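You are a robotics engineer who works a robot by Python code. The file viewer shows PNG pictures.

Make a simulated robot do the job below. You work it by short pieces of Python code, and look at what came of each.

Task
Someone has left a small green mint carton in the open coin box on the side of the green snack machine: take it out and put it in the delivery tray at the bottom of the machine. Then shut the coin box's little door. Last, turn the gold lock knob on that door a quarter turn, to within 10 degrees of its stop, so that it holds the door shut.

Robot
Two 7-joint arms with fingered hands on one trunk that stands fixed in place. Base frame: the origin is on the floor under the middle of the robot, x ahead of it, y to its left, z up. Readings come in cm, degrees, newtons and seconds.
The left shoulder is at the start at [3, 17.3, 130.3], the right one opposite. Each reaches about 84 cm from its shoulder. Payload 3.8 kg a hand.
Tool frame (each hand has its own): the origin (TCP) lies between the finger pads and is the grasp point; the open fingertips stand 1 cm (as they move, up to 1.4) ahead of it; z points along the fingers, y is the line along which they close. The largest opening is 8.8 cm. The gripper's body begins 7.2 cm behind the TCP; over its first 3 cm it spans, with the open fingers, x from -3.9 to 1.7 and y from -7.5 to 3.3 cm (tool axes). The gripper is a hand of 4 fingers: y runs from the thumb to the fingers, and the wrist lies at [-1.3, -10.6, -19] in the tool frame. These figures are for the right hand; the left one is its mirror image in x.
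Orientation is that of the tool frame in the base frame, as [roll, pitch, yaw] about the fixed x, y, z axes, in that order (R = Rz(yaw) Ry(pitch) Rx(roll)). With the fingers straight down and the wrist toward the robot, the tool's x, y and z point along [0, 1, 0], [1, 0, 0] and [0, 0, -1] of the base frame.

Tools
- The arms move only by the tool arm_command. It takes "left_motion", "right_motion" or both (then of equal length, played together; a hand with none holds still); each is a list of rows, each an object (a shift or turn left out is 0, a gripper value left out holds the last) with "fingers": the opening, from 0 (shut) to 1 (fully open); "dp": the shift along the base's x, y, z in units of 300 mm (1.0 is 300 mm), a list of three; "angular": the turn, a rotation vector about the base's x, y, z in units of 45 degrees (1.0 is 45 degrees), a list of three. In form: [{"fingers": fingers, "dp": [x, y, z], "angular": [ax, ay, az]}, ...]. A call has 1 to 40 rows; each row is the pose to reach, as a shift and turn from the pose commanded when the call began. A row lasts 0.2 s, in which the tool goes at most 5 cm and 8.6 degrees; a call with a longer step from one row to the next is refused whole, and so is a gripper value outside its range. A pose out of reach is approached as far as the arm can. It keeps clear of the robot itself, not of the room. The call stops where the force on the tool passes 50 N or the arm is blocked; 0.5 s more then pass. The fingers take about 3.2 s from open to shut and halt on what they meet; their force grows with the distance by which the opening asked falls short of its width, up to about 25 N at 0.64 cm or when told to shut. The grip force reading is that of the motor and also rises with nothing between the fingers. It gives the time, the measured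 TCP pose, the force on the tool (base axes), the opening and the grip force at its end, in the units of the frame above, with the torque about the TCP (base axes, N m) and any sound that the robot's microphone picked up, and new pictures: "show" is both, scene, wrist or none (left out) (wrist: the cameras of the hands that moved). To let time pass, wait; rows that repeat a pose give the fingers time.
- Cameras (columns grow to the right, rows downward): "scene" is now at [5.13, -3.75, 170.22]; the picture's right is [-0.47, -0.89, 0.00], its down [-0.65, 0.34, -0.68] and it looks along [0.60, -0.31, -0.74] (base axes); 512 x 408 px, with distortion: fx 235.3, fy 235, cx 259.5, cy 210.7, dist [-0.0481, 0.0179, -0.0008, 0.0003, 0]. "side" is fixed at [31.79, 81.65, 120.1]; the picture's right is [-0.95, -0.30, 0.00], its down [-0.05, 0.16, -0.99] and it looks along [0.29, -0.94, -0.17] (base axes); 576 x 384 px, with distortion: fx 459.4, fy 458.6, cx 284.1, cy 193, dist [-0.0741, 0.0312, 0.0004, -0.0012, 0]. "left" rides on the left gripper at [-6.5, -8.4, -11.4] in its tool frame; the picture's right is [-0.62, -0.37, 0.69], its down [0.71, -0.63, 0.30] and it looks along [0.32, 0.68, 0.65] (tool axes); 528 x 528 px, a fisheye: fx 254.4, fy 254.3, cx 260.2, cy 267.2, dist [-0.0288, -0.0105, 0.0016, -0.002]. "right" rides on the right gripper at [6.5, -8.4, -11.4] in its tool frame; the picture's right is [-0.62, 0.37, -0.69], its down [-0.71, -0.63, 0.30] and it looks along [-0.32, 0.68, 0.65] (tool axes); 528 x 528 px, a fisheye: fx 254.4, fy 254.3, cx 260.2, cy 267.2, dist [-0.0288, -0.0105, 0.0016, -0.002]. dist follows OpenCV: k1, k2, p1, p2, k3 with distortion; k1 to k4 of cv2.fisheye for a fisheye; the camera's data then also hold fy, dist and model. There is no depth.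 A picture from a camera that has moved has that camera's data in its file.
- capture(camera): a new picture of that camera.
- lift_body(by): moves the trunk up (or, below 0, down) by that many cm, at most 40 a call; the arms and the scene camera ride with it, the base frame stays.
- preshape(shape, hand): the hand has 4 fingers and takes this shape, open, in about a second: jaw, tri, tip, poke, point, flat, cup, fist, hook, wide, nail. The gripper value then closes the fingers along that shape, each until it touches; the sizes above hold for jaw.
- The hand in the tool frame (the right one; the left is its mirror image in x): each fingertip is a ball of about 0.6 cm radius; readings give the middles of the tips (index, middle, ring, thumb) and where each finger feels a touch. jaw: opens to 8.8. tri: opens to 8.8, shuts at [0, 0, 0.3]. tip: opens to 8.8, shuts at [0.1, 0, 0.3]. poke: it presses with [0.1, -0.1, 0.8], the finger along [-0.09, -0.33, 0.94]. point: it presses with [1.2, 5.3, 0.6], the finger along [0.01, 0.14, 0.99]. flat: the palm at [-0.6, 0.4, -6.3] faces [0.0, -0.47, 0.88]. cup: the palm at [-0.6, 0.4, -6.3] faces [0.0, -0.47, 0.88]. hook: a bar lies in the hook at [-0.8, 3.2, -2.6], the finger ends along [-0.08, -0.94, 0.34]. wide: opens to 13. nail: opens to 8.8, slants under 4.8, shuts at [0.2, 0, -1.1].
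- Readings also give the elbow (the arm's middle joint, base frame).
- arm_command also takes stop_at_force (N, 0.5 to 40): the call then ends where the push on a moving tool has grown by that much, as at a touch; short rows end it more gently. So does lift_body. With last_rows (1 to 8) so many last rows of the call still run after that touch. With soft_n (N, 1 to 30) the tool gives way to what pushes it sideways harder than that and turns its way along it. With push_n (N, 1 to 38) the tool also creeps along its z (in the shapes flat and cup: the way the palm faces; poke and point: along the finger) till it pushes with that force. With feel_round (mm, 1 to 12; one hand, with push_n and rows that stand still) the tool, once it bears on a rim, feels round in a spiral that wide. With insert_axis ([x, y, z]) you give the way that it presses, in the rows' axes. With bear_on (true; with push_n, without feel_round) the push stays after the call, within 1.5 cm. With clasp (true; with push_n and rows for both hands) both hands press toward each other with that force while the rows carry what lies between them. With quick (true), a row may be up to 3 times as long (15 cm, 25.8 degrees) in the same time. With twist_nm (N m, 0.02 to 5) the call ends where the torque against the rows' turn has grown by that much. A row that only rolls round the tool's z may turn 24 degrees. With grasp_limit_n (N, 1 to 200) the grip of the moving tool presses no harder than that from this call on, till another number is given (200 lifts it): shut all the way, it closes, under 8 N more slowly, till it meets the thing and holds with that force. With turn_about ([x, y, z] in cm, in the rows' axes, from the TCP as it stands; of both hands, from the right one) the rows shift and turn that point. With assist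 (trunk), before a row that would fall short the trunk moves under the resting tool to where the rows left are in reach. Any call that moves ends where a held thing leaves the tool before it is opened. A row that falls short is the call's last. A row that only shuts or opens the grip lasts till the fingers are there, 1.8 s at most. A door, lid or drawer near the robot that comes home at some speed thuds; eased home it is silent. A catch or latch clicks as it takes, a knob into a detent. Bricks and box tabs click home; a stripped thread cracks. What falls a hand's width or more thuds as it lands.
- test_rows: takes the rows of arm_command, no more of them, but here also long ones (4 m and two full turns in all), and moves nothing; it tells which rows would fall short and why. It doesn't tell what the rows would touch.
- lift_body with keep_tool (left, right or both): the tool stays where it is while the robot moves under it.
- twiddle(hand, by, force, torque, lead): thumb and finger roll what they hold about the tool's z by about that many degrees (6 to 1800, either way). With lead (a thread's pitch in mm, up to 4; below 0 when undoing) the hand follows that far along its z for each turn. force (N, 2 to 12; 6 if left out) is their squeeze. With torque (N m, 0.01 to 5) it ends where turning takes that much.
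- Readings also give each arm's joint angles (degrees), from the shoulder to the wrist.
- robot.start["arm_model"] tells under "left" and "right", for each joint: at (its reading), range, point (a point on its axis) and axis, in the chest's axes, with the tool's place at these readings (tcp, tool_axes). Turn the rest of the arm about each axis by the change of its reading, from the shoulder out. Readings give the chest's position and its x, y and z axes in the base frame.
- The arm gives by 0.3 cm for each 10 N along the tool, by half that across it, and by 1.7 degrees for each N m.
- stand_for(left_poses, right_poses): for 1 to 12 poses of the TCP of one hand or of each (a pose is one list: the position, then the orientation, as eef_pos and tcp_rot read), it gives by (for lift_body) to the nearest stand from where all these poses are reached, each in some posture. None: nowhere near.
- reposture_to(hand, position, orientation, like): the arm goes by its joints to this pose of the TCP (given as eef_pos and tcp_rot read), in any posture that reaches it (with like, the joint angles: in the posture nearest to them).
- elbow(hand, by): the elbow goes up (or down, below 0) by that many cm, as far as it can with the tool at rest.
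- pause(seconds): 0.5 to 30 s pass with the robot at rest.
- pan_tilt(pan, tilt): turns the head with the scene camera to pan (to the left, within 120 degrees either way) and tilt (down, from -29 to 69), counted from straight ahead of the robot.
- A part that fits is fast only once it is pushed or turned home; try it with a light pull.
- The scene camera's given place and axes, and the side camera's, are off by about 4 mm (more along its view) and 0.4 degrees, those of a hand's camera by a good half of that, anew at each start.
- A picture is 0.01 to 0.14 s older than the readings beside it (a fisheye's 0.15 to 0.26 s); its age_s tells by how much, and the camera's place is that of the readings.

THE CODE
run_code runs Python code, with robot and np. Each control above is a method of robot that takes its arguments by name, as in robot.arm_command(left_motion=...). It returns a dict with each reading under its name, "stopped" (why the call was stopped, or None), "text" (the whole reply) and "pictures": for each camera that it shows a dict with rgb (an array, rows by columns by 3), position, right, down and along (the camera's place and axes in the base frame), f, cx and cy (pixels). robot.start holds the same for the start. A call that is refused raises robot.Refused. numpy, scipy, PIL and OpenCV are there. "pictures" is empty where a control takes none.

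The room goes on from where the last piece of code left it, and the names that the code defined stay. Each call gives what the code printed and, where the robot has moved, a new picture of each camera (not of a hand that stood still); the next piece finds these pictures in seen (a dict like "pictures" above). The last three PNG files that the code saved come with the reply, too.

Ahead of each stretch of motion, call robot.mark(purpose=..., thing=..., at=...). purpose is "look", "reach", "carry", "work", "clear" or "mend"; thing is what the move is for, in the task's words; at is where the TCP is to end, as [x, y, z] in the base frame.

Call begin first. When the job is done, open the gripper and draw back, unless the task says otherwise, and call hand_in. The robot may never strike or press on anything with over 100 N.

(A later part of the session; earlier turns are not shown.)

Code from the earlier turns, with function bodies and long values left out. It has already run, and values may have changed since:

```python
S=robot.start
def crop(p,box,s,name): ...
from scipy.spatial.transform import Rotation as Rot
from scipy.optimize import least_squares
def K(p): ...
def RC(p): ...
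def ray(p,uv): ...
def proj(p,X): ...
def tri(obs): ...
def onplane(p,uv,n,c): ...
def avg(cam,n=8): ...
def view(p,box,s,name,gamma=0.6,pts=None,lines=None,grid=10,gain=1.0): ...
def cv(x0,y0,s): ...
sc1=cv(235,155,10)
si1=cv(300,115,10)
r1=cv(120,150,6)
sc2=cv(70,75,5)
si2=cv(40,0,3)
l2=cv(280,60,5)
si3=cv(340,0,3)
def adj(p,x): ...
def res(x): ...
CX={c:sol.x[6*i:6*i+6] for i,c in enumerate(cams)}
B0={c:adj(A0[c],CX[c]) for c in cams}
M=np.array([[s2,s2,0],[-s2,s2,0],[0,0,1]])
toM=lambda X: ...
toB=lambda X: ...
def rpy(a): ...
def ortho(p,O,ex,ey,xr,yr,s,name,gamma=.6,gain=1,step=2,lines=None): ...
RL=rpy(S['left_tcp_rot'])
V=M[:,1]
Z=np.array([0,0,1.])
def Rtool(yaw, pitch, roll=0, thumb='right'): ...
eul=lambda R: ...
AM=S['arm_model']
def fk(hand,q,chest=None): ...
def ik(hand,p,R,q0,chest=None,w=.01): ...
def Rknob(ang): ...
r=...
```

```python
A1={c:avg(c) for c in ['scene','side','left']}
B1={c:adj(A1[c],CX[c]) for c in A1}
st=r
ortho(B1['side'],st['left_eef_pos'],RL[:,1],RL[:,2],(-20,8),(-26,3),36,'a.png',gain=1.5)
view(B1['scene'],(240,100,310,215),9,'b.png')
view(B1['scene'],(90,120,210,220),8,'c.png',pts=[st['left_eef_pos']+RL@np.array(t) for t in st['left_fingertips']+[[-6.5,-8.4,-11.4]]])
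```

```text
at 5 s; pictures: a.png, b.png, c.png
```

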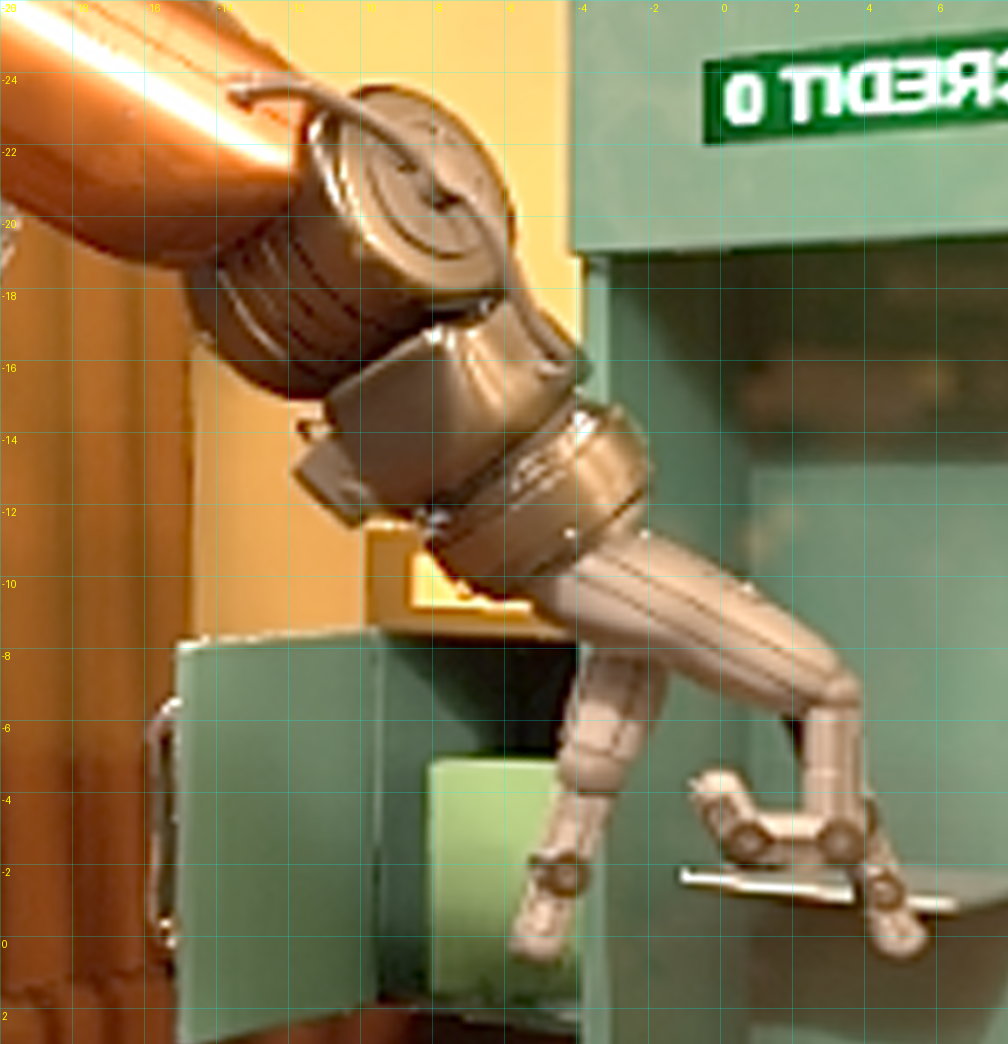

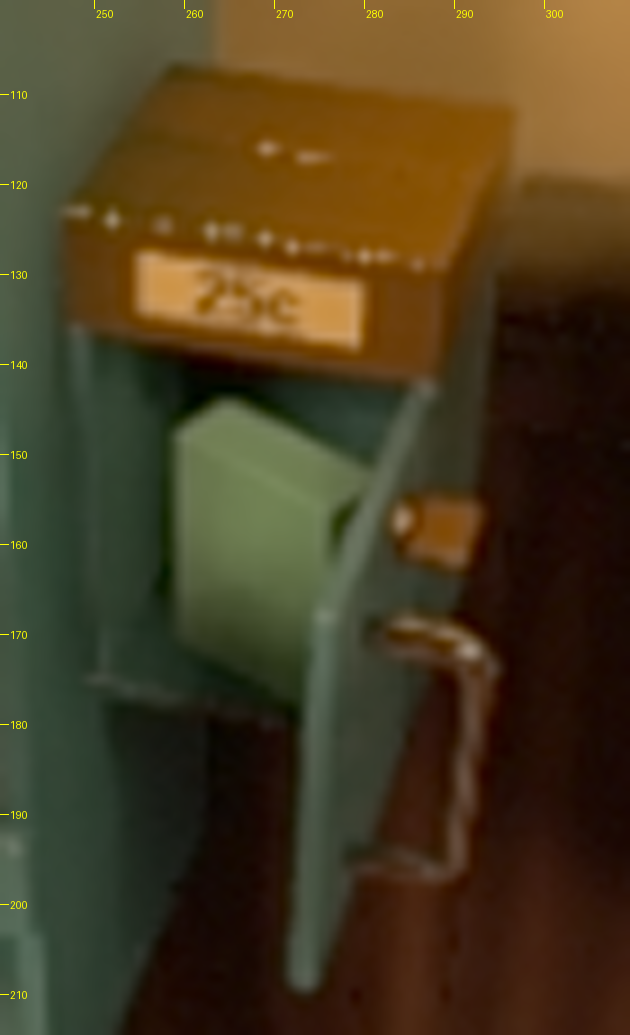

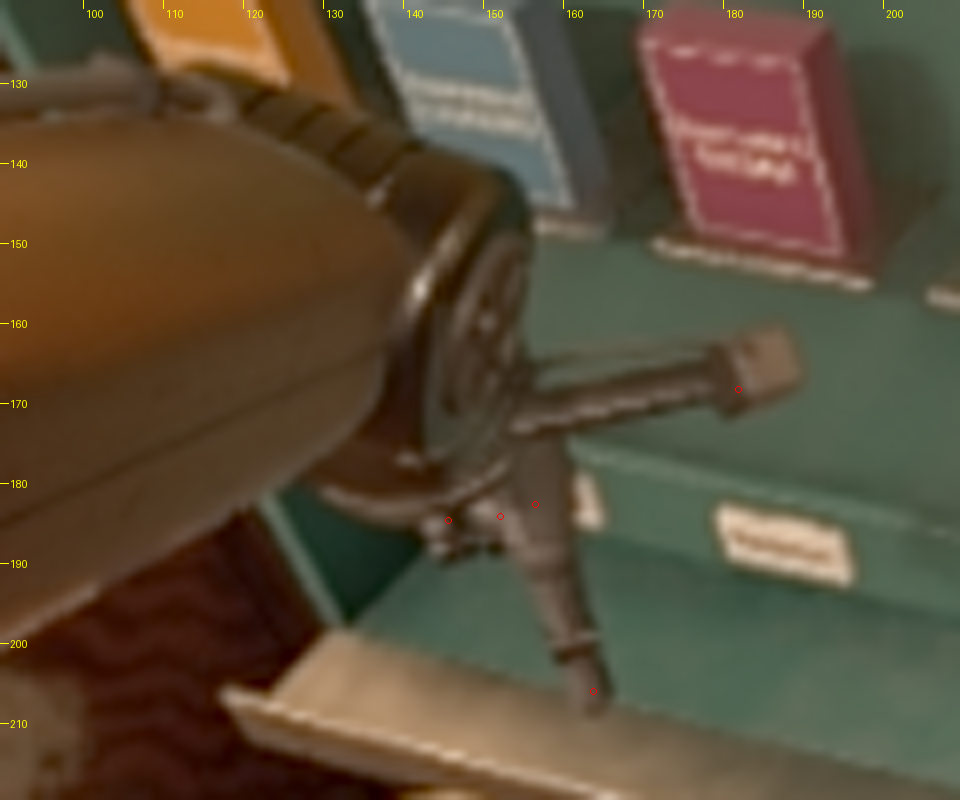

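```python
def hand_spheres(w):
    d=(8.8-w)/2;out=[]
    def chain(name,P,Rr):
        for i in range(len(P)-1):
            for t in np.linspace(0,1,5): out.append((name,(1-t)*np.array(P[i])+t*np.array(P[i+1]),(1-t)*Rr[i]+t*Rr[i+1]))
    chain('thumbtip',[(0,-5+d,.1),(0,-4.35+d*.75,-1.75)],[.62,.7])
    chain('thumb',[(0,-4.35+d*.75,-1.75),(.1,-3.6+d*.3,-4.6),(.3,-2.7,-8.3)],[.7,.95,1.2])
    chain('indextip',[(-.13,4.97-d,.15),(-.2,4.4-d*.7,-1.4)],[.62,.65])
    chain('index',[(-.2,4.4-d*.7,-1.4),(-.4,3.6-d*.3,-3.5),(-.9,2.4,-6.8)],[.65,.7,.85])
    chain('mid',[(.72,-.38,-3.77),(.75,.5,-2.35),(.8,3.1,-2.5),(.9,2.9,-6.8)],[.6,.65,.7,.8])
    chain('ring',[(2.12,-.59,-4.35),(2.2,.5,-2.9),(2.3,3.1,-2.9),(2.6,2.9,-7)],[.6,.65,.7,.8])
    for x in (-.8,1,2.8): chain('palm',[(x,2,-7.3),(x,-1,-8.6),(x,-3.8,-9.8)],[.9,1.3,1.5])
    ax=np.array([0,.6,.8]);e1=np.array([1,0,0]);e2=np.cross(ax,e1)
    for s_,rr in [(9.3,2.7),(8,2.7),(6,3.2),(4.5,3.2)]:
        for a in np.arange(16)*np.pi/8: out.append(('flange',np.array([1.3,-10.6,-19])+s_*ax+rr*(np.cos(a)*e1+np.sin(a)*e2),.6))
    out.append(('wrist',np.array([1.3,-10.6,-19]),5.2))
    chain('cam',[(-6.9,-9.3,-12.3),(-5,-8.2,-12.3),(-1,-6.5,-12.3)],[1.7,.9,.9])
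    return np.array([o[0] for o in out]),np.array([o[1] for o in out]),np.array([o[2] for o in out])
def sdbox(P,lo,hi):
    c=(np.array(lo)+hi)/2;h=(np.array(hi)-lo)/2;q=np.abs(P-c)-h
    return np.linalg.norm(np.maximum(q,0),axis=1)+np.minimum(q.max(1),0)
ENV={'mach':([59.1,22.85,90.1],[82,77,137]),'machside':([59.1,22.85,70],[82,24.1,137]),'bar':([57.6,22.85,90.1],[60,77,95.2]),'head':([58.1,22.85,127.3],[82,77,137]),
'lwall':([63.45,21.65,98.3],[74,22.5,113.3]),'rwall':([63.45,10.45,98.3],[74,11.25,113.3]),'floor':([63.45,10.45,98.3],[74,22.5,99.1]),'cap':([63.45,10.45,113.2],[74,22.5,117.3]),
'tray':([51.7,22.85,75],[69,77,76.55]),'lip':([51.6,22.85,75],[52.2,77,78.6])}
HINGE=np.array([63.05,10.85,0])
def doorframe(P,ang):
    # door coords: a along the leaf from the hinge, b out of its front; ang 0 shut, 90 open
    a=np.radians(ang);e=np.array([-np.sin(a),np.cos(a),0]);n=np.array([-np.cos(a),-np.sin(a),0])
    Q=P-HINGE;return np.c_[Q@e,Q@n,Q[:,2]]
def doorpt(a_,b_,z,ang):
    a=np.radians(ang);return HINGE+a_*np.array([-np.sin(a),np.cos(a),0])+b_*np.array([-np.cos(a),-np.sin(a),0])+[0,0,z]
DOOR={'door':([-.4,-.4,98.3],[11.65,.4,113.25]),'handle':([7.6,.4,101],[8.6,4.4,110.7]),'knob':([2.2,.4,110.5],[5.2,3.1,111.7])}
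def clear(pm,R,w,ang=90,top=4,skip=()):
    n,P,rr=hand_spheres(w);Q=np.array(pm)+P@(M.T@R).T;res={}
    D=doorframe(Q,ang)
    for k,(lo,hi) in list(ENV.items())+list(DOOR.items()):
        d=sdbox(D if k in DOOR else Q,lo,hi)-rr
        for nm in set(n):
            if nm in skip: continue
            res[(str(nm),k)]=round(float(d[n==nm].min()),2)
    return sorted(res.items(),key=lambda t:t[1])[:top]
for yaw in (14,18,22):
    for pitch in (20,30,40):
        for roll in (0,-8,8):
            print(yaw,pitch,roll,clear([66.35,16.25,106],Rtool(yaw,pitch,roll),7.7,top=5,skip=('thumbtip',)))
```

```text
14 20 0 [(('flange', 'door'), -0.72), (('cam', 'door'), -0.48), (('wrist', 'door'), 0.17), (('flange', 'handle'), 0.21), (('indextip', 'lwall'), 0.54)]
14 20 -8 [(('flange', 'door'), -0.91), (('wrist', 'door'), -0.3), (('flange', 'handle'), -0.1), (('cam', 'door'), 0.18), (('indextip', 'lwall'), 0.51)]
14 20 8 [(('cam', 'door'), -1.24), (('flange', 'door'), -0.8), (('ring', 'lwall'), 0.48), (('flange', 'handle'), 0.52), (('wrist', 'door'), 0.59)]
14 30 0 [(('flange', 'door'), -0.9), (('wrist', 'door'), -0.83), (('flange', 'handle'), -0.07), (('cam', 'door'), -0.02), (('indextip', 'lwall'), 0.54)]
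14 30 -8 [(('flange', 'door'), -0.93), (('wrist', 'door'), -0.9), (('flange', 'handle'), -0.13), (('cam', 'door'), 0.45), (('indextip', 'lwall'), 0.49)]
14 30 8 [(('flange', 'door'), -0.81), (('cam', 'door'), -0.37), (('wrist', 'door'), -0.35), (('flange', 'handle'), 0.24), (('ring', 'lwall'), 0.49)]
14 40 0 [(('flange', 'door'), -0.92), (('wrist', 'door'), -0.42), (('flange', 'handle'), 0.32), (('indextip', 'lwall'), 0.54), (('index', 'lwall'), 0.63)]
14 40 -8 [(('flange', 'door'), -0.86), (('wrist', 'door'), 0.27), (('indextip', 'lwall'), 0.47), (('flange', 'knob'), 0.53), (('index', 'lwall'), 0.55)]
14 40 8 [(('flange', 'door'), -0.79), (('wrist', 'door'), -0.76), (('cam', 'door'), 0.24), (('flange', 'handle'), 0.3), (('ring', 'lwall'), 0.47)]
18 20 0 [(('flange', 'door'), -0.99), (('cam', 'door'), 0.14), (('index', 'lwall'), 0.44), (('ring', 'lwall'), 0.47), (('mid', 'lwall'), 0.51)]
18 20 -8 [(('flange', 'door'), -0.98), (('wrist', 'door'), 0.08), (('index', 'lwall'), 0.35), (('indextip', 'lwall'), 0.5), (('mid', 'lwall'), 0.69)]
18 20 8 [(('flange', 'door'), -0.66), (('cam', 'door'), -0.48), (('ring', 'lwall'), 0.17), (('mid', 'lwall'), 0.4), (('ring', 'mach'), 0.46)]
18 30 0 [(('flange', 'door'), -0.83), (('wrist', 'door'), -0.47), (('ring', 'lwall'), 0.48), (('mid', 'lwall'), 0.49), (('index', 'lwall'), 0.56)]
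18 30 -8 [(('flange', 'door'), -0.76), (('wrist', 'door'), -0.61), (('index', 'lwall'), 0.46), (('indextip', 'lwall'), 0.51), (('mid', 'lwall'), 0.66)]
18 30 8 [(('flange', 'door'), -0.87), (('cam', 'door'), -0.01), (('wrist', 'door'), 0.05), (('ring', 'lwall'), 0.17), (('mid', 'lwall'), 0.42)]
18 40 0 [(('flange', 'door'), -0.94), (('wrist', 'door'), -0.25), (('ring', 'lwall'), 0.47), (('mid', 'lwall'), 0.53), (('indextip', 'lwall'), 0.64)]
18 40 -8 [(('flange', 'door'), -0.87), (('wrist', 'door'), 0.31), (('indextip', 'lwall'), 0.54), (('index', 'lwall'), 0.54), (('mid', 'lwall'), 0.64)]
18 40 8 [(('flange', 'door'), -1.0), (('wrist', 'door'), -0.47), (('ring', 'lwall'), 0.18), (('mid', 'lwall'), 0.45), (('ring', 'mach'), 0.64)]
22 20 0 [(('flange', 'door'), 0.03), (('mid', 'lwall'), 0.17), (('ring', 'lwall'), 0.17), (('index', 'lwall'), 0.23), (('ring', 'mach'), 0.31)]
22 20 -8 [(('flange', 'door'), -0.24), (('index', 'lwall'), 0.17), (('mid', 'lwall'), 0.32), (('indextip', 'lwall'), 0.5), (('ring', 'lwall'), 0.51)]
22 20 8 [(('cam', 'door'), -0.11), (('ring', 'lwall'), -0.06), (('ring', 'mach'), 0.06), (('ring', 'machside'), 0.06), (('mid', 'lwall'), 0.1)]
22 30 0 [(('flange', 'door'), -0.68), (('wrist', 'door'), 0.05), (('ring', 'lwall'), 0.15), (('mid', 'lwall'), 0.21), (('ring', 'mach'), 0.35)]
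22 30 -8 [(('flange', 'door'), -0.86), (('wrist', 'door'), -0.19), (('index', 'lwall'), 0.24), (('mid', 'lwall'), 0.32), (('ring', 'lwall'), 0.51)]
22 30 8 [(('ring', 'lwall'), -0.07), (('flange', 'door'), -0.03), (('ring', 'mach'), 0.12), (('ring', 'machside'), 0.12), (('mid', 'lwall'), 0.2)]
22 40 0 [(('flange', 'door'), -0.63), (('wrist', 'door'), 0.04), (('ring', 'lwall'), 0.16), (('mid', 'lwall'), 0.22), (('ring', 'mach'), 0.48)]
22 40 -8 [(('flange', 'door'), -0.67), (('mid', 'lwall'), 0.37), (('index', 'lwall'), 0.43), (('wrist', 'door'), 0.48), (('ring', 'lwall'), 0.51)]
22 40 8 [(('flange', 'door'), -0.48), (('ring', 'lwall'), -0.04), (('wrist', 'door'), -0.01), (('mid', 'lwall'), 0.1), (('ring', 'mach'), 0.27)]
at 5 s; pictures: none, as the robot has not moved
```

```python
def minclear(pm,R,H,ang=90):
    n,P,rr=H;Q=np.array(pm)+P@(M.T@R).T;D=doorframe(Q,ang);m=n!='thumbtip'
    return min((sdbox(D if k in DOOR else Q,lo,hi)-rr)[m].min() for k,(lo,hi) in list(ENV.items())+list(DOOR.items()))
H=hand_spheres(7.7)
for th in ('right','left'):
  out=[]
  for yaw in range(0,32,2):
    best=[]
    for pitch in range(-40,70,5):
        for roll in range(-20,21,5):
            for z in (103.5,105,106.5):
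                for v in (16.05,16.3):
                    best.append((round(minclear([66.35,v,z],Rtool(yaw,pitch,roll,th),H),2),yaw,pitch,roll,z,v))
    best.sort(reverse=True);print(th,[tuple(map(float,b)) for b in best[:3]])
```

```text
right [(-0.28, 0.0, -30.0, 20.0, 103.5, 16.3), (-0.29, 0.0, -40.0, 20.0, 105.0, 16.3), (-0.45, 0.0, -35.0, 20.0, 105.0, 16.3)]
right [(-0.09, 2.0, -40.0, 20.0, 105.0, 16.3), (-0.26, 2.0, 55.0, -5.0, 106.5, 16.3), (-0.28, 2.0, -30.0, 20.0, 103.5, 16.05)]
right [(-0.12, 4.0, -40.0, 20.0, 105.0, 16.05), (-0.15, 4.0, 55.0, -10.0, 106.5, 16.3), (-0.21, 4.0, -40.0, 20.0, 105.0, 16.3)]
right [(-0.06, 6.0, 55.0, -15.0, 106.5, 16.3), (-0.12, 6.0, -40.0, 20.0, 105.0, 16.05), (-0.14, 6.0, -40.0, 20.0, 105.0, 16.3)]
right [(0.05, 8.0, -40.0, 20.0, 105.0, 16.3), (0.05, 8.0, -40.0, 20.0, 105.0, 16.05), (0.02, 8.0, 50.0, -20.0, 106.5, 16.3)]
right [(0.02, 10.0, 50.0, -20.0, 106.5, 16.3), (0.02, 10.0, 50.0, -20.0, 106.5, 16.05), (-0.02, 10.0, -40.0, 20.0, 105.0, 16.3)]
right [(0.04, 12.0, 50.0, -20.0, 106.5, 16.3), (0.02, 12.0, 50.0, -20.0, 106.5, 16.05), (-0.14, 12.0, -40.0, 20.0, 105.0, 16.05)]
right [(0.13, 14.0, 50.0, -20.0, 106.5, 16.3), (0.06, 14.0, 50.0, -20.0, 106.5, 16.05), (-0.22, 14.0, 55.0, -20.0, 106.5, 16.3)]
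right [(0.13, 16.0, 50.0, -20.0, 106.5, 16.3), (0.13, 16.0, 50.0, -20.0, 106.5, 16.05), (-0.15, 16.0, 50.0, -15.0, 106.5, 16.3)]
right [(0.23, 18.0, 50.0, -20.0, 106.5, 16.3), (0.15, 18.0, 50.0, -20.0, 106.5, 16.05), (0.09, 18.0, 50.0, -15.0, 106.5, 16.3)]
right [(0.15, 20.0, 50.0, -20.0, 106.5, 16.3), (0.15, 20.0, 50.0, -20.0, 106.5, 16.05), (0.11, 20.0, 45.0, -20.0, 106.5, 16.3)]
right [(0.39, 22.0, 45.0, -15.0, 106.5, 16.3), (0.35, 22.0, 45.0, -20.0, 106.5, 16.3), (0.26, 22.0, 45.0, -10.0, 106.5, 16.3)]
right [(0.48, 24.0, 45.0, -15.0, 106.5, 16.05), (0.42, 24.0, 45.0, -20.0, 106.5, 16.05), (0.38, 24.0, 45.0, -10.0, 106.5, 16.05)]
right [(0.38, 26.0, 45.0, -20.0, 106.5, 16.05), (0.37, 26.0, 45.0, -15.0, 106.5, 16.05), (0.31, 26.0, 40.0, -15.0, 106.5, 16.05)]
right [(0.34, 28.0, 50.0, -20.0, 105.0, 16.05), (0.25, 28.0, 45.0, -20.0, 106.5, 16.05), (0.25, 28.0, 45.0, -20.0, 105.0, 16.05)]
right [(0.18, 30.0, 50.0, -20.0, 105.0, 16.05), (0.13, 30.0, 45.0, -20.0, 106.5, 16.05), (0.13, 30.0, 45.0, -20.0, 105.0, 16.05)]
left [(0.32, 0.0, 15.0, 20.0, 106.5, 16.3), (0.32, 0.0, 15.0, 20.0, 105.0, 16.3), (0.32, 0.0, 15.0, 20.0, 103.5, 16.3)]
left [(0.33, 2.0, 15.0, 20.0, 106.5, 16.3), (0.33, 2.0, 15.0, 20.0, 105.0, 16.3), (0.33, 2.0, 15.0, 20.0, 103.5, 16.3)]
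left [(0.34, 4.0, 10.0, 20.0, 106.5, 16.3), (0.34, 4.0, 10.0, 20.0, 105.0, 16.3), (0.34, 4.0, 10.0, 20.0, 103.5, 16.3)]
left [(0.36, 6.0, 10.0, 20.0, 106.5, 16.3), (0.36, 6.0, 10.0, 20.0, 105.0, 16.3), (0.36, 6.0, 10.0, 20.0, 103.5, 16.3)]
left [(0.36, 8.0, 5.0, 20.0, 106.5, 16.3), (0.36, 8.0, 5.0, 20.0, 105.0, 16.3), (0.36, 8.0, 5.0, 20.0, 103.5, 16.3)]
left [(0.38, 10.0, 5.0, 20.0, 106.5, 16.3), (0.38, 10.0, 5.0, 20.0, 105.0, 16.3), (0.38, 10.0, 5.0, 20.0, 103.5, 16.3)]
left [(0.22, 12.0, -5.0, 20.0, 106.5, 16.3), (0.22, 12.0, -5.0, 20.0, 105.0, 16.3), (0.22, 12.0, -5.0, 20.0, 103.5, 16.3)]
left [(0.0, 14.0, 0.0, 20.0, 106.5, 16.05), (0.0, 14.0, 0.0, 20.0, 105.0, 16.05), (0.0, 14.0, 0.0, 20.0, 103.5, 16.05)]
left [(-0.29, 16.0, 0.0, 0.0, 106.5, 16.05), (-0.29, 16.0, 0.0, 0.0, 105.0, 16.05), (-0.29, 16.0, 0.0, 0.0, 103.5, 16.05)]
left [(-0.61, 18.0, 0.0, 5.0, 106.5, 16.05), (-0.61, 18.0, 0.0, 5.0, 105.0, 16.05), (-0.61, 18.0, 0.0, 5.0, 103.5, 16.05)]
left [(-0.92, 20.0, 0.0, 5.0, 106.5, 16.3), (-0.92, 20.0, 0.0, 5.0, 106.5, 16.05), (-0.92, 20.0, 0.0, 5.0, 105.0, 16.3)]
left [(-1.27, 22.0, 0.0, 5.0, 106.5, 16.3), (-1.27, 22.0, 0.0, 5.0, 106.5, 16.05), (-1.27, 22.0, 0.0, 5.0, 105.0, 16.3)]
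left [(-1.69, 24.0, 0.0, 0.0, 106.5, 16.3), (-1.69, 24.0, 0.0, 0.0, 106.5, 16.05), (-1.69, 24.0, 0.0, 0.0, 105.0, 16.3)]
left [(-2.06, 26.0, 5.0, -20.0, 106.5, 16.3), (-2.06, 26.0, 5.0, -20.0, 106.5, 16.05), (-2.06, 26.0, 5.0, -20.0, 105.0, 16.3)]
left [(-2.45, 28.0, 5.0, -20.0, 106.5, 16.3), (-2.45, 28.0, 5.0, -20.0, 106.5, 16.05), (-2.45, 28.0, 5.0, -20.0, 105.0, 16.3)]
left [(-2.84, 30.0, 0.0, -20.0, 106.5, 16.3), (-2.84, 30.0, 0.0, -20.0, 106.5, 16.05), (-2.84, 30.0, 0.0, -20.0, 105.0, 16.3)]
at 5 s; pictures: none, as the robot has not moved
```

```python
CC=np.array([66.43,16.04,103.6]);CY=22.3
def cartframe(P):
    a=np.radians(CY);Q=np.atleast_2d(P)-CC
    return np.c_[Q@[np.cos(a),-np.sin(a),0],Q@[np.sin(a),np.cos(a),0],Q[:,2]]
def Rg(yaw,tilt,pitch):
    # pinch line: yaw right, tilt (thumb higher), then pitch about the pinch line
    R=np.c_[[0,0,-1],[0,1,0],[1,0,0]].astype(float)
    return M@Rot.from_euler('z',-yaw,degrees=True).as_matrix()@Rot.from_euler('x',-tilt,degrees=True).as_matrix()@Rot.from_euler('y',pitch,degrees=True).as_matrix()@R
H=hand_spheres(7.9)
def score(x,det=False):
    pm=x[:3];R=Rg(*x[3:]);Rm=M.T@R
    c=minclear(pm,R,H)
    n,P,rr=H;Q=pm+P@Rm.T;m=(n=='mid')|(n=='ring')
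    cc=(sdbox(cartframe(Q[m]),[-1.4,-3.5,-4.5],[1.4,3.5,4.5])-rr[m]).min()
    t=cartframe([pm+Rm@[0,4.1,.25],pm+Rm@[0,-4.1,.25]])
    edge=min((1.4-np.abs(t[:,0])).min(),(4.5-t[:,2]).min())
    if det: return round(c,2),round(cc,2),round(edge,2),t.round(2).tolist()
    return min(c,cc+.1,edge-.55)
from scipy.optimize import differential_evolution
for pr,tl in [((-20,30),(-10,10)),((35,65),(-6,6)),((35,65),(-12,12)),((30,65),(-18,18))]:
    s=differential_evolution(lambda x:-score(x),[(65.5,67),(15.9,16.5),(103.8,107.3),(10,32),tl,pr],seed=1,maxiter=70,popsize=12,tol=1e-3,polish=False)
    print(s.x,score(s.x,True));print('    ',clear(s.x[:3],Rg(*s.x[3:]),7.9,top=9))
```

```text
[ 65.82  15.9  106.93  23.81  -2.13  11.59] (np.float64(0.47), np.float64(0.9), np.float64(1.03), [[-0.16, 3.73, 3.44], [-0.37, -4.46, 3.13]])
     [(('thumbtip', 'rwall'), -0.17), (('thumbtip', 'door'), 0.15), (('index', 'lwall'), 0.47), (('ring', 'mach'), 0.48), (('ring', 'machside'), 0.48), (('ring', 'lwall'), 0.48), (('flange', 'door'), 0.48), (('cam', 'door'), 0.5), (('mid', 'lwall'), 0.58)]
[ 66.06  15.9  106.74  19.57   5.91  43.6 ] (np.float64(0.54), np.float64(0.49), np.float64(1.09), [[-0.31, 3.8, 2.55], [0.08, -4.35, 3.39]])
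     [(('thumbtip', 'rwall'), -0.26), (('thumbtip', 'door'), 0.44), (('mid', 'lwall'), 0.54), (('flange', 'door'), 0.54), (('palm', 'cap'), 0.57), (('index', 'cap'), 0.62), (('ring', 'lwall'), 0.68), (('index', 'lwall'), 0.71), (('thumb', 'rwall'), 0.74)]
[ 66.06  15.9  106.76  19.55   5.91  43.67] (np.float64(0.54), np.float64(0.48), np.float64(1.09), [[-0.3, 3.8, 2.56], [0.09, -4.35, 3.41]])
     [(('thumbtip', 'rwall'), -0.27), (('thumbtip', 'door'), 0.44), (('mid', 'lwall'), 0.54), (('palm', 'cap'), 0.55), (('flange', 'door'), 0.55), (('index', 'cap'), 0.6), (('ring', 'lwall'), 0.69), (('index', 'lwall'), 0.72), (('thumb', 'rwall'), 0.73)]
[ 66.05  15.9  106.73  19.6    5.91  43.7 ] (np.float64(0.54), np.float64(0.49), np.float64(1.09), [[-0.31, 3.79, 2.54], [0.08, -4.36, 3.38]])
     [(('thumbtip', 'rwall'), -0.26), (('thumbtip', 'door'), 0.43), (('mid', 'lwall'), 0.54), (('flange', 'door'), 0.55), (('palm', 'cap'), 0.56), (('index', 'cap'), 0.62), (('ring', 'lwall'), 0.69), (('index', 'lwall'), 0.71), (('thumb', 'rwall'), 0.73)]
at 5 s; pictures: none, as the robot has not moved
```

```python
H=hand_spheres(7.6)
def score2(x):
    Rm=M.T@Rg(*x[3:]);tv=(x[:3]+Rm@[0,-4.4,.15])[1]
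    return min(score(x),tv-11.87+.22)
s=differential_evolution(lambda x:-score2(x),[(65.5,67),(15.9,16.6),(103.8,107.3),(10,32),(-12,12),(35,65)],seed=1,maxiter=70,popsize=12,tol=1e-3,polish=False)
print(s.x,score(s.x,True));print('    ',clear(s.x[:3],Rg(*s.x[3:]),7.6,top=9))
G=s.x.copy()
cur={'p':np.array(st['left_eef_pos']),'R':rpy(st['left_tcp_rot'])}
def mkrows(poses):
    rows=[]
    for p in poses:
        row={'dp':((toB(p[0])-cur['p'])/30).tolist(),'angular':(np.degrees(Rot.from_matrix(p[1]@cur['R'].T).as_rotvec())/45).tolist()}
        if len(p)>2 and p[2] is not None: row['fingers']=float(p[2])
        rows.append(row)
    return rows
def slerp(R0,R1,t): return Rot.from_rotvec(t*Rot.from_matrix(R1@R0.T).as_rotvec()).as_matrix()@R0
def bez(P,t):
    P=[np.array(p,float) for p in P]
    while len(P)>1: P=[(1-t)*a+t*b for a,b in zip(P,P[1:])]
    return P[0]
def ease(n,k=.7):
    t=np.arange(1,n+1)/n;return (1-k)*t+k*(3*t**2-2*t**3)
RG=Rg(*G[3:]);pre=G[:3]+[-6.5,0,2.0]
p0=toM(cur['p']);print(p0,np.degrees(Rot.from_matrix(RG@cur['R'].T).magnitude()))
path=[(bez([p0,[44,28,108],[50,17,109.5],pre],t),slerp(cur['R'],RG,min(1,t*1.1)),1-t*(1-7.8/8.8)) for t in ease(16)]
q=st['left_joint angles'];ch=st['chest position']
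for p,R,f in path:
    q,e=ik('left',toB(p),R,q,ch);pts=fk('left',q,ch)[2]
    print(p,clear(p,R,8,top=1),q.round(),toM(pts[3]).round(),toM(pts[5]).round())
print(robot.test_rows(left_motion=mkrows(path+[(G[:3],RG)]))['text'])
```

```text
[ 65.82  16.16 106.68  22.03   2.4   45.31] (np.float64(0.39), np.float64(0.75), np.float64(0.94), [[-0.46, 3.97, 2.73], [-0.42, -4.22, 3.08]])
     [(('thumbtip', 'rwall'), 0.19), (('ring', 'lwall'), 0.39), (('flange', 'door'), 0.39), (('mid', 'lwall'), 0.4), (('index', 'cap'), 0.4), (('palm', 'cap'), 0.43), (('thumbtip', 'door'), 0.51), (('ring', 'mach'), 0.54), (('ring', 'machside'), 0.54)]
[ 40.52  38.72 106.77] 50.46050302574196
[ 40.8   37.86 106.87] [(('indextip', 'mach'), 14.39)] [-50.  39. -32.  90. -24.  31.  41.] [  6.  21. 136.] [ 32.  31. 126.]
[ 41.26  36.55 107.02] [(('indextip', 'mach'), 13.99)] [-52.  38. -33.  91. -24.  30.  44.] [  6.  20. 136.] [ 32.  30. 126.]
[ 41.89  34.84 107.22] [(('indextip', 'mach'), 13.43)] [-54.  38. -34.  92. -23.  29.  48.] [  6.  19. 136.] [ 32.  29. 126.]
[ 42.71  32.83 107.46] [(('indextip', 'mach'), 12.7)] [-57.  39. -35.  93. -22.  28.  52.] [  6.  18. 136.] [ 32.  27. 126.]
[ 43.7   30.6  107.72] [(('indextip', 'mach'), 11.81)] [-60.  40. -36.  94. -21.  26.  57.] [  6.  17. 136.] [ 33.  25. 126.]
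[ 44.88  28.27 108.  ] [(('indextip', 'mach'), 10.75)] [-63.  41. -37.  94. -19.  25.  62.] [  6.  15. 136.] [ 33.  23. 126.]
[ 46.23  25.95 108.26] [(('indextip', 'mach'), 9.53)] [-67.  42. -38.  94. -17.  23.  67.] [  7.  14. 136.] [ 34.  21. 125.]
[ 47.73  23.74 108.49] [(('indextip', 'mach'), 8.17)] [-69.  44. -40.  93. -15.  21.  72.] [  7.  12. 136.] [ 34.  19. 125.]
[ 49.36  21.73 108.69] [(('indextip', 'mach'), 6.68)] [-71.  47. -41.  92. -13.  20.  77.] [  8.  11. 135.] [ 35.  18. 125.]
[ 51.06  20.01 108.82] [(('thumbtip', 'door'), 4.65)] [-73.  50. -42.  90. -11.  18.  81.] [  9.  10. 134.] [ 36.  16. 124.]
[ 52.8   18.63 108.9 ] [(('thumbtip', 'door'), 2.65)] [-74.  53. -42.  88.  -8.  17.  85.] [  9.   9. 133.] [ 37.  15. 123.]
[ 54.5   17.6  108.91] [(('thumbtip', 'door'), 1.51)] [-75.  56. -43.  85.  -6.  16.  89.] [ 10.   8. 132.] [ 38.  14. 123.]
[ 56.08  16.89 108.88] [(('thumbtip', 'door'), 0.76)] [-75.  59. -44.  82.  -4.  15.  92.] [ 11.   7. 131.] [ 39.  13. 122.]
[ 57.48  16.47 108.82] [(('thumbtip', 'door'), 0.31)] [-74.  61. -44.  79.  -3.  16.  94.] [ 12.   7. 130.] [ 40.  12. 122.]
[ 58.58  16.25 108.74] [(('thumbtip', 'door'), 0.09)] [-73.  63. -43.  75.  -3.  18.  94.] [ 13.   7. 130.] [ 42.  12. 122.]
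[ 59.32  16.16 108.68] [(('thumbtip', 'door'), 0.01)] [-72.  64. -43.  72.  -3.  19.  94.] [ 14.   7. 129.] [ 42.  12. 122.]
every row is in reach
left fingertips at the last pose, as now bent (base frame): [[62.5, -33.3, 106.4], [56.5, -32.2, 108.9], [55.7, -31.0, 108.4], [53.4, -37.0, 106.8]]
at 5 s; pictures: scene, side
```

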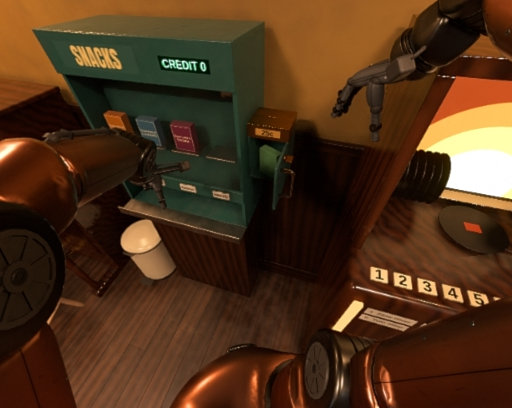

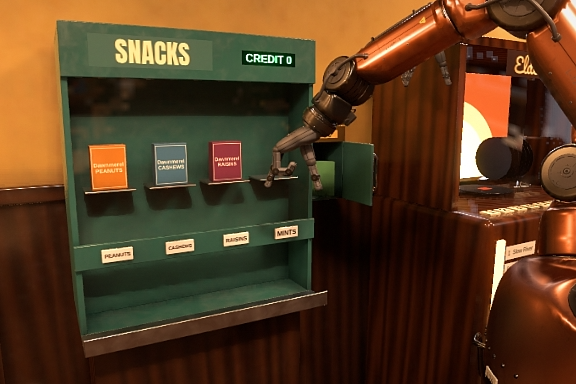

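```python
def brief(r):
    print('stopped:',r['stopped'],'t',r['time'])
    print('TCP M',toM(r['left_eef_pos']),'rot err',np.degrees(Rot.from_matrix(rpy(r['left_tcp_rot'])@cur['R'].T).as_rotvec())@M,'F(M)',toM(r['left_wrist_force']),'T(M)',toM(r['left_torque']))
    print('\n'.join(l for l in r['text'].split('\n') if not l.startswith(('right_','chest axes','head','trunk','time','left_eef','left_wrist_f','left_torque'))))
    print('right',r['right_eef_pos'],r['right_wrist_force'])
def go(poses,**kw):
    global st
    r=robot.arm_command(left_motion=mkrows(poses),**kw);st=r
    if r['stopped']: cur['p']=np.array(r['left_eef_pos']);cur['R']=rpy(r['left_tcp_rot'])
    else: cur['p']=toB(poses[-1][0]);cur['R']=poses[-1][1]
    brief(r);return r
pre=np.array([59.8,16.75,108.3])
path=[(bez([p0,[44,28,108],[50,17.6,109.5],pre],t),slerp(cur['R'],RG,min(1,t*1.1)),1-min(1,t*1.5)*(1-.87)) for t in ease(14)]
print(min(clear(p,R,7.8,top=1)[0][1] for p,R,f in path),clear(pre,RG,7.8))
robot.mark(purpose='reach',thing='small green mint carton',at=toB(G[:3]).tolist())
r=go(path)
```

```text
0.68 [(('thumbtip', 'door'), 0.68), (('index', 'mach'), 1.28), (('index', 'machside'), 1.28), (('indextip', 'mach'), 1.34)]
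stopped: None t 7.9
TCP M [ 59.85  16.67 108.11] rot err [0.06 0.24 0.14] F(M) [-0.35 -0.49 -0.2 ] T(M) [-0.03  0.04 -0.04]
left_tcp_rot: [-176.6, 44.4, 115.5]
left_grip_width: 7.57
left_grasp_force: 0.1
left_shape: tip
left_fingertips: [[-0.02, 4.46, 0.27], [0.82, -0.31, -4.02], [2.15, -0.62, -4.7], [0.0, -4.52, 0.37]]
left_joint angles: [-70.4, 64.8, -42.4, 71.0, -2.3, 18.9, 92.8]
left_elbow: [15.34, -4.68, 128.46]
left joints allow a turn about the tool's z of: [150.0, -40.0]
chest position: [0.04, -0.01, 108.17]
right [32.37, -37.47, 127.73] [0.7, 0.6, 0.1]
at 8 s; pictures: scene, left, side
```

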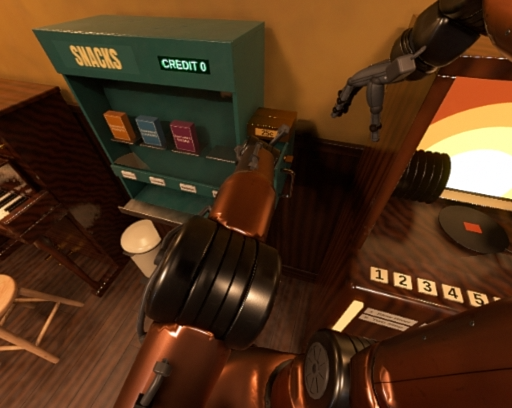

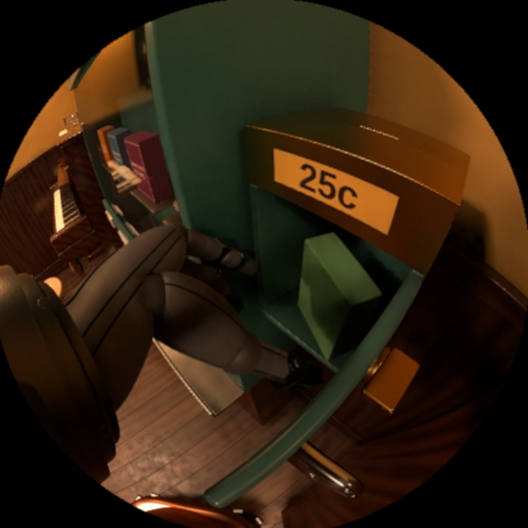

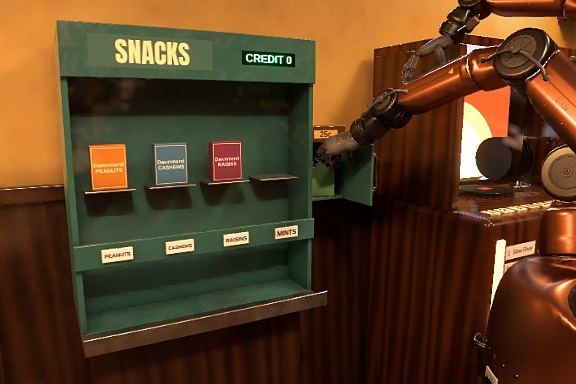

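```python
A2={c:avg(c) for c in ['side','left','right']}
B2={c:adj(A2[c],CX[c]) for c in A2}
import itertools
def boxlines(lo,hi,f=lambda p:p,col='cyan'):
    L=[];C=list(itertools.product([0,1],repeat=3))
    for a,b in itertools.combinations(C,2):
        if sum(x!=y for x,y in zip(a,b))==1:
            L.append((toB(f(np.where(a,hi,lo))),toB(f(np.where(b,hi,lo))),col))
    return L
def cartpt(p):
    a=np.radians(CY);return CC+p[0]*np.array([np.cos(a),-np.sin(a),0])+p[1]*np.array([np.sin(a),np.cos(a),0])+[0,0,p[2]]
def model(ang=90,cart=True):
    L=[]
    for k in ('lwall','rwall','floor','cap'): L+=boxlines(*ENV[k])
    for k in ('door','knob'): L+=boxlines(*DOOR[k],f=lambda p:doorpt(*p,ang),col='yellow')
    if cart: L+=boxlines([-1.4,-3.5,-4.5],[1.4,3.5,4.5],cartpt,'magenta')
    L+=[(toB([59.1,22.85,95]),toB([59.1,22.85,127]))]
    return L
def tips(r): return np.array([r['left_eef_pos']+rpy(r['left_tcp_rot'])@np.array(t) for t in r['left_fingertips']])
print(toM(tips(st)))
view(B2['left'],(180,100,490,520),3,'a.png',gain=1.6,lines=model(),pts=tips(st),grid=20)
view(B2['left'],(230,180,440,420),5,'b.png',gain=2.2,grid=20)
view(B2['right'],(120,130,310,300),6,'c.png',gain=1.6,lines=model(),pts=tips(st))
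```

```text
[[ 61.7   20.73 107.74]
 [ 56.61  17.74 110.42]
 [ 55.17  17.97 109.98]
 [ 58.4   12.38 108.04]]
at 8 s; pictures: a.png, b.png, c.png
```

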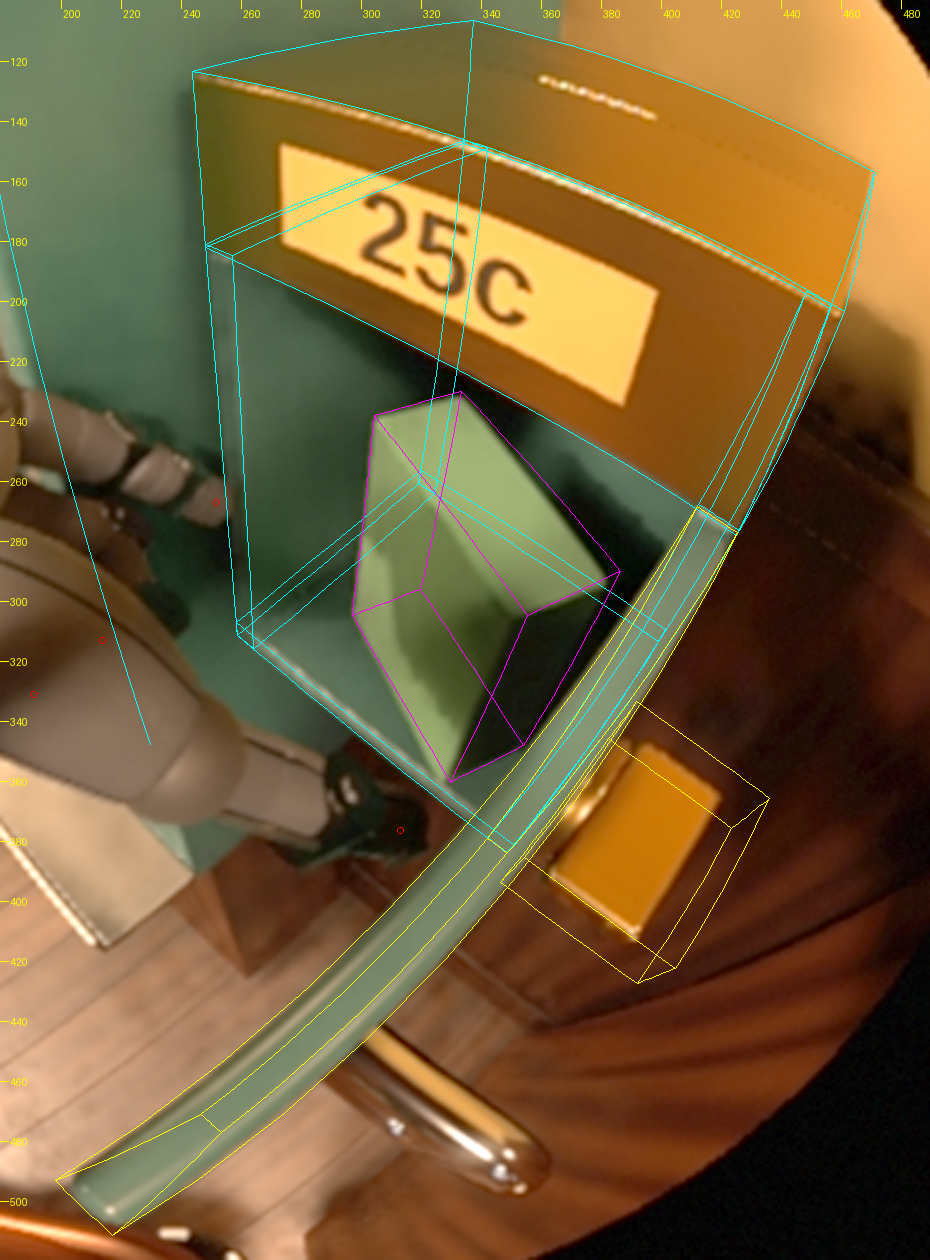

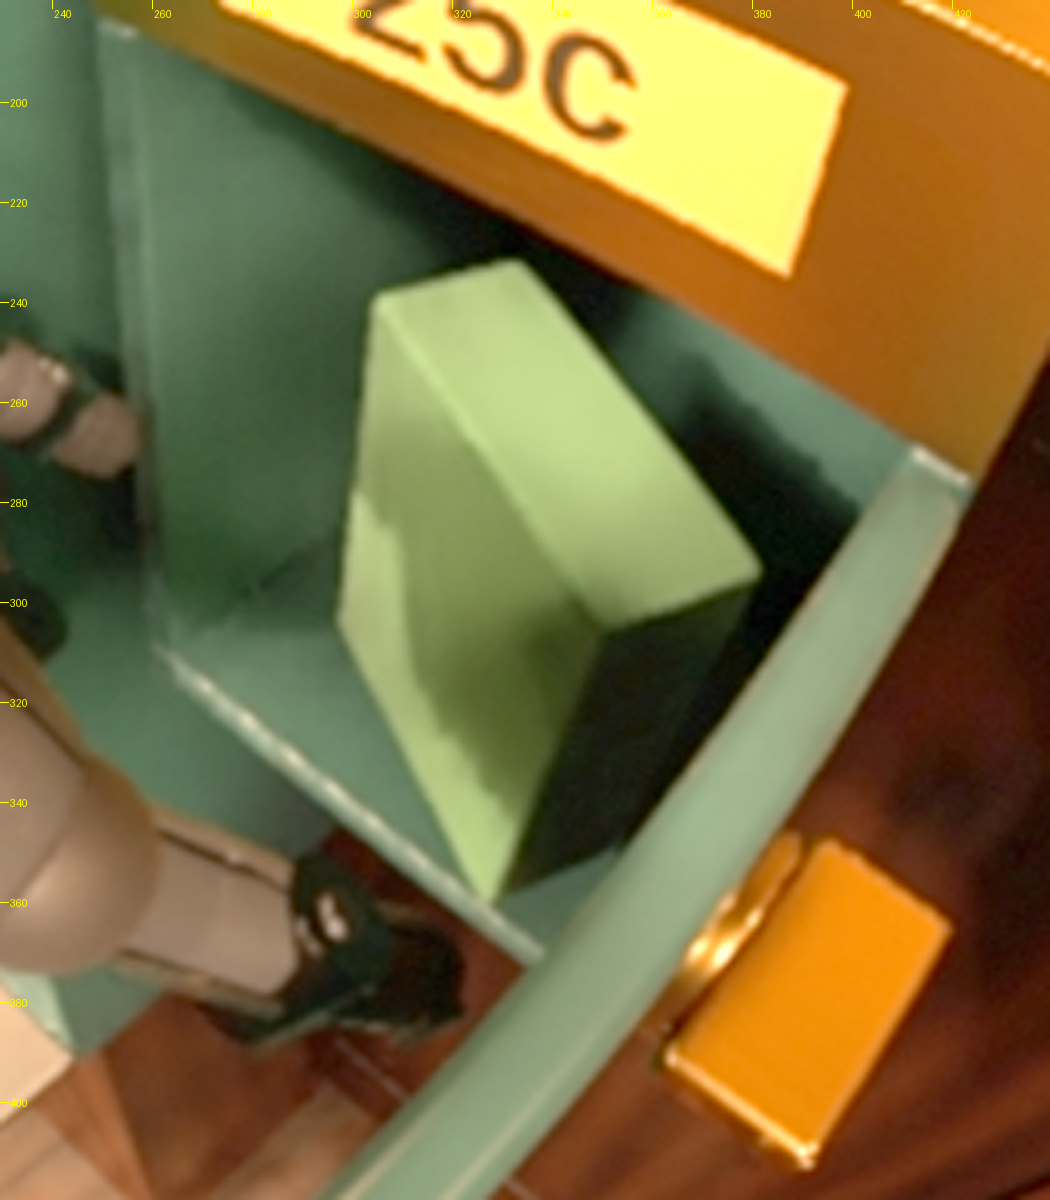

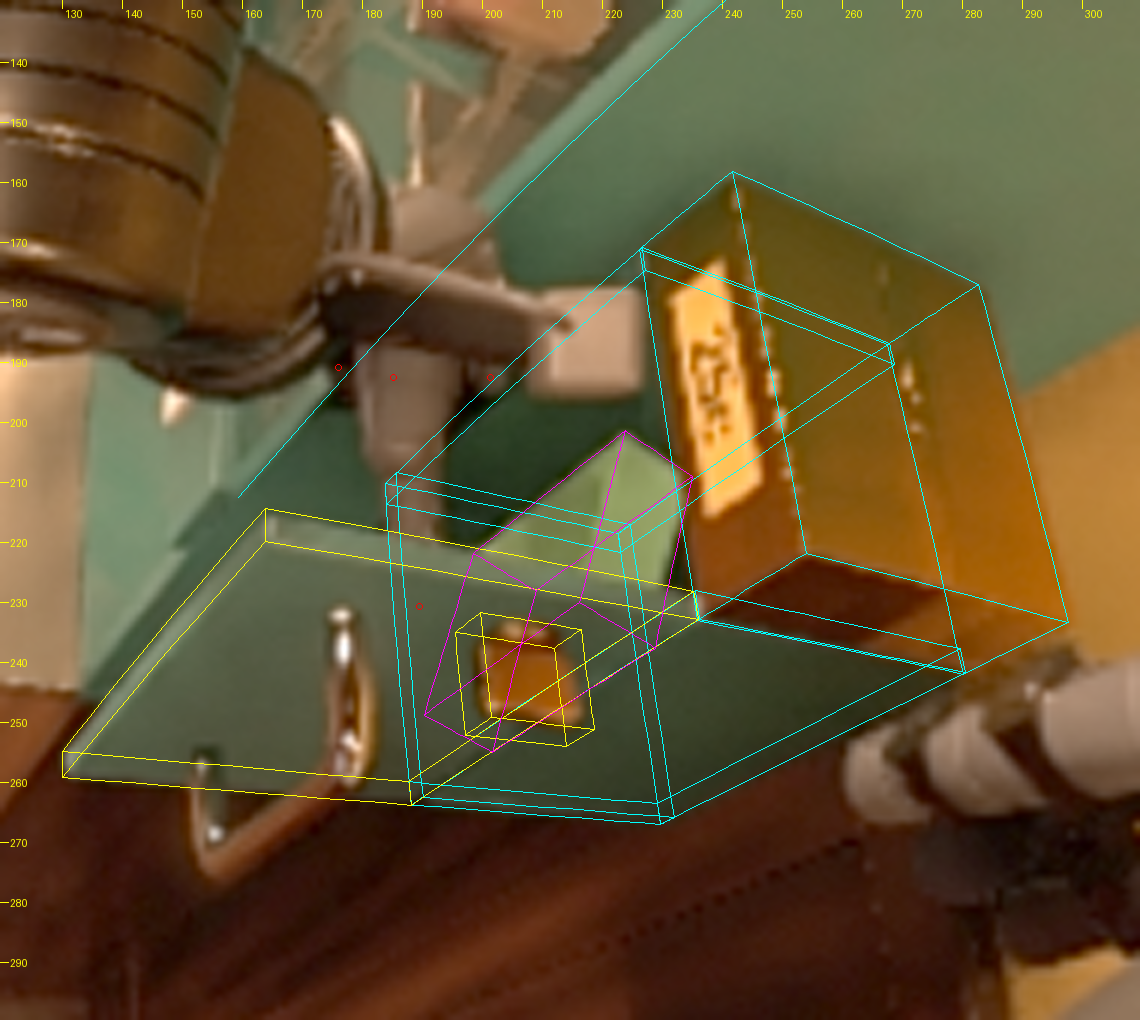

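```python
l3=cv(230,180,5);sc4=cv(240,100,9)
cobs=[((-1,1,1),[(B2['left'],l3(371,296)),(B1['scene'],sc4(173,431)),(B0['right'],r1(624,311)),(B0['left'],l2(1030,461))]),
((1,1,1),[(B2['left'],l3(520,256)),(B1['scene'],sc4(230,396))]),
((1,-1,1),[(B2['left'],l3(766,570)),(B0['scene'],sc1(435,482))]),
((-1,-1,1),[(B2['left'],l3(605,633)),(B1['scene'],sc4(333,510)),(B0['side'],si1(349,465))]),
((-1,1,-1),[(B2['left'],l3(337,625)),(B1['scene'],sc4(178,635)),(B0['left'],l2(1038,624))]),
((-1,-1,-1),[(B2['left'],l3(488,909)),(B0['side'],si1(342,806)),(B0['left'],l2(1187,682))])]
def cres(x):
    a=np.radians(x[3]);e1=np.array([np.cos(a),-np.sin(a),0]);e2=np.array([np.sin(a),np.cos(a),0]);r=[]
    for sg,ob in cobs:
        X=toB(x[:3]+sg[0]*x[4]/2*e1+sg[1]*x[5]/2*e2+sg[2]*x[6]/2*Z)
        for p,uv in ob: r+=list(proj(p,X)[0]-uv)
    return np.array(r)
s=least_squares(cres,[*CC,CY,2.8,7,9]);print(s.x,s.fun.round(1))
CC=s.x[:3];CY=s.x[3];CH=s.x[4:]/2+.03
for n,ob in {'k_back_out':[(B2['left'],l3(952,927)),(B1['scene'],sc4(484,503)),(B0['right'],r1(584,598))],'k_front_out':[(B2['left'],l3(810,1162)),(B1['scene'],sc4(467,562)),(B0['right'],r1(487,588))],'k_front_in':[(B2['left'],l3(665,1056)),(B0['right'],r1(484,521))]}.items():
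    X,e=tri(ob);print(n,toM(X),e)
def cartclear(pm,R,w):
    n,P,rr=hand_spheres(w);Q=np.array(pm)+P@(M.T@R).T;d=sdbox(cartframe(Q),-CH,CH)-rr
    return {str(k):round(float(d[n==k].min()),2) for k in ('thumbtip','indextip','mid','ring')}
g=np.array([65.95,16.3,106.7])
for p in [[61.5,16.65,107.7],[63,16.55,107.2],[64,16.5,107],[64.7,16.45,106.9],[65.4,16.38,106.8],g]:
    print(p,cartclear(p,RG,7.78),clear(p,RG,7.78,top=5))
print(cartframe([g+M.T@RG@np.array(t) for t in ([0,4,.3],[0,-4,.3])]))
```

```text
[ 66.22  16.08 103.66  24.95   2.73   6.95   8.84] [ 0.5 -0.2  0.1  0.1  0.1 -0.1 -0.   0.1 -0.1  0.6 -0.4  0.4  0.2 -0.5 -0.1  0.4  0.4  0.1 -0.3  0.1  0.2  0.2  0.  -0.5 -0.4  0.3 -0.1  0.5 -0.6 -0.5  0.4
 -0.3  0.7  0.9]
k_back_out [ 60.97   8.26 111.06] [[2.7, -1.2], [-0.4, 0.1], [-0.5, 0.2]]
k_front_out [ 58.28   8.24 110.83] [[1.3, 0.5], [-0.5, -0.2], [-0.2, 0.7]]
k_front_in [ 58.18   9.99 111.13] [[1.1, -0.7], [-0.4, -0.1]]
[61.5, 16.65, 107.7] {'thumbtip': 3.12, 'indextip': 2.53, 'mid': 4.73, 'ring': 6.1} [(('indextip', 'lwall'), 0.33), (('thumbtip', 'door'), 0.59), (('index', 'lwall'), 0.85), (('mid', 'mach'), 0.98), (('mid', 'machside'), 0.98)]
[63, 16.55, 107.2] {'thumbtip': 1.76, 'indextip': 1.13, 'mid': 3.29, 'ring': 4.7} [(('index', 'lwall'), 0.33), (('indextip', 'lwall'), 0.35), (('thumbtip', 'door'), 0.49), (('ring', 'mach'), 0.55), (('ring', 'machside'), 0.55)]
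[64, 16.5, 107] {'thumbtip': 0.99, 'indextip': 0.3, 'mid': 2.36, 'ring': 3.77} [(('ring', 'mach'), 0.23), (('ring', 'machside'), 0.23), (('index', 'lwall'), 0.34), (('indextip', 'lwall'), 0.4), (('thumbtip', 'door'), 0.44)]
[64.7, 16.45, 106.9] {'thumbtip': 0.48, 'indextip': 0.05, 'mid': 1.7, 'ring': 3.11} [(('ring', 'mach'), 0.25), (('ring', 'machside'), 0.25), (('index', 'lwall'), 0.38), (('thumbtip', 'door'), 0.39), (('indextip', 'lwall'), 0.45)]
[65.4, 16.38, 106.8] {'thumbtip': 0.0, 'indextip': -0.02, 'mid': 1.04, 'ring': 2.45} [(('mid', 'lwall'), 0.3), (('ring', 'mach'), 0.32), (('ring', 'machside'), 0.32), (('thumbtip', 'rwall'), 0.32), (('ring', 'lwall'), 0.34)]
[ 65.95  16.3  106.7 ] {'thumbtip': -0.32, 'indextip': -0.03, 'mid': 0.5, 'ring': 1.92} [(('mid', 'lwall'), 0.21), (('ring', 'lwall'), 0.21), (('thumbtip', 'rwall'), 0.24), (('palm', 'cap'), 0.32), (('index', 'cap'), 0.34)]
[[-0.33  4.08  2.66]
 [ 0.08 -3.9   3.  ]]
at 8 s; pictures: none, as the robot has not moved
```

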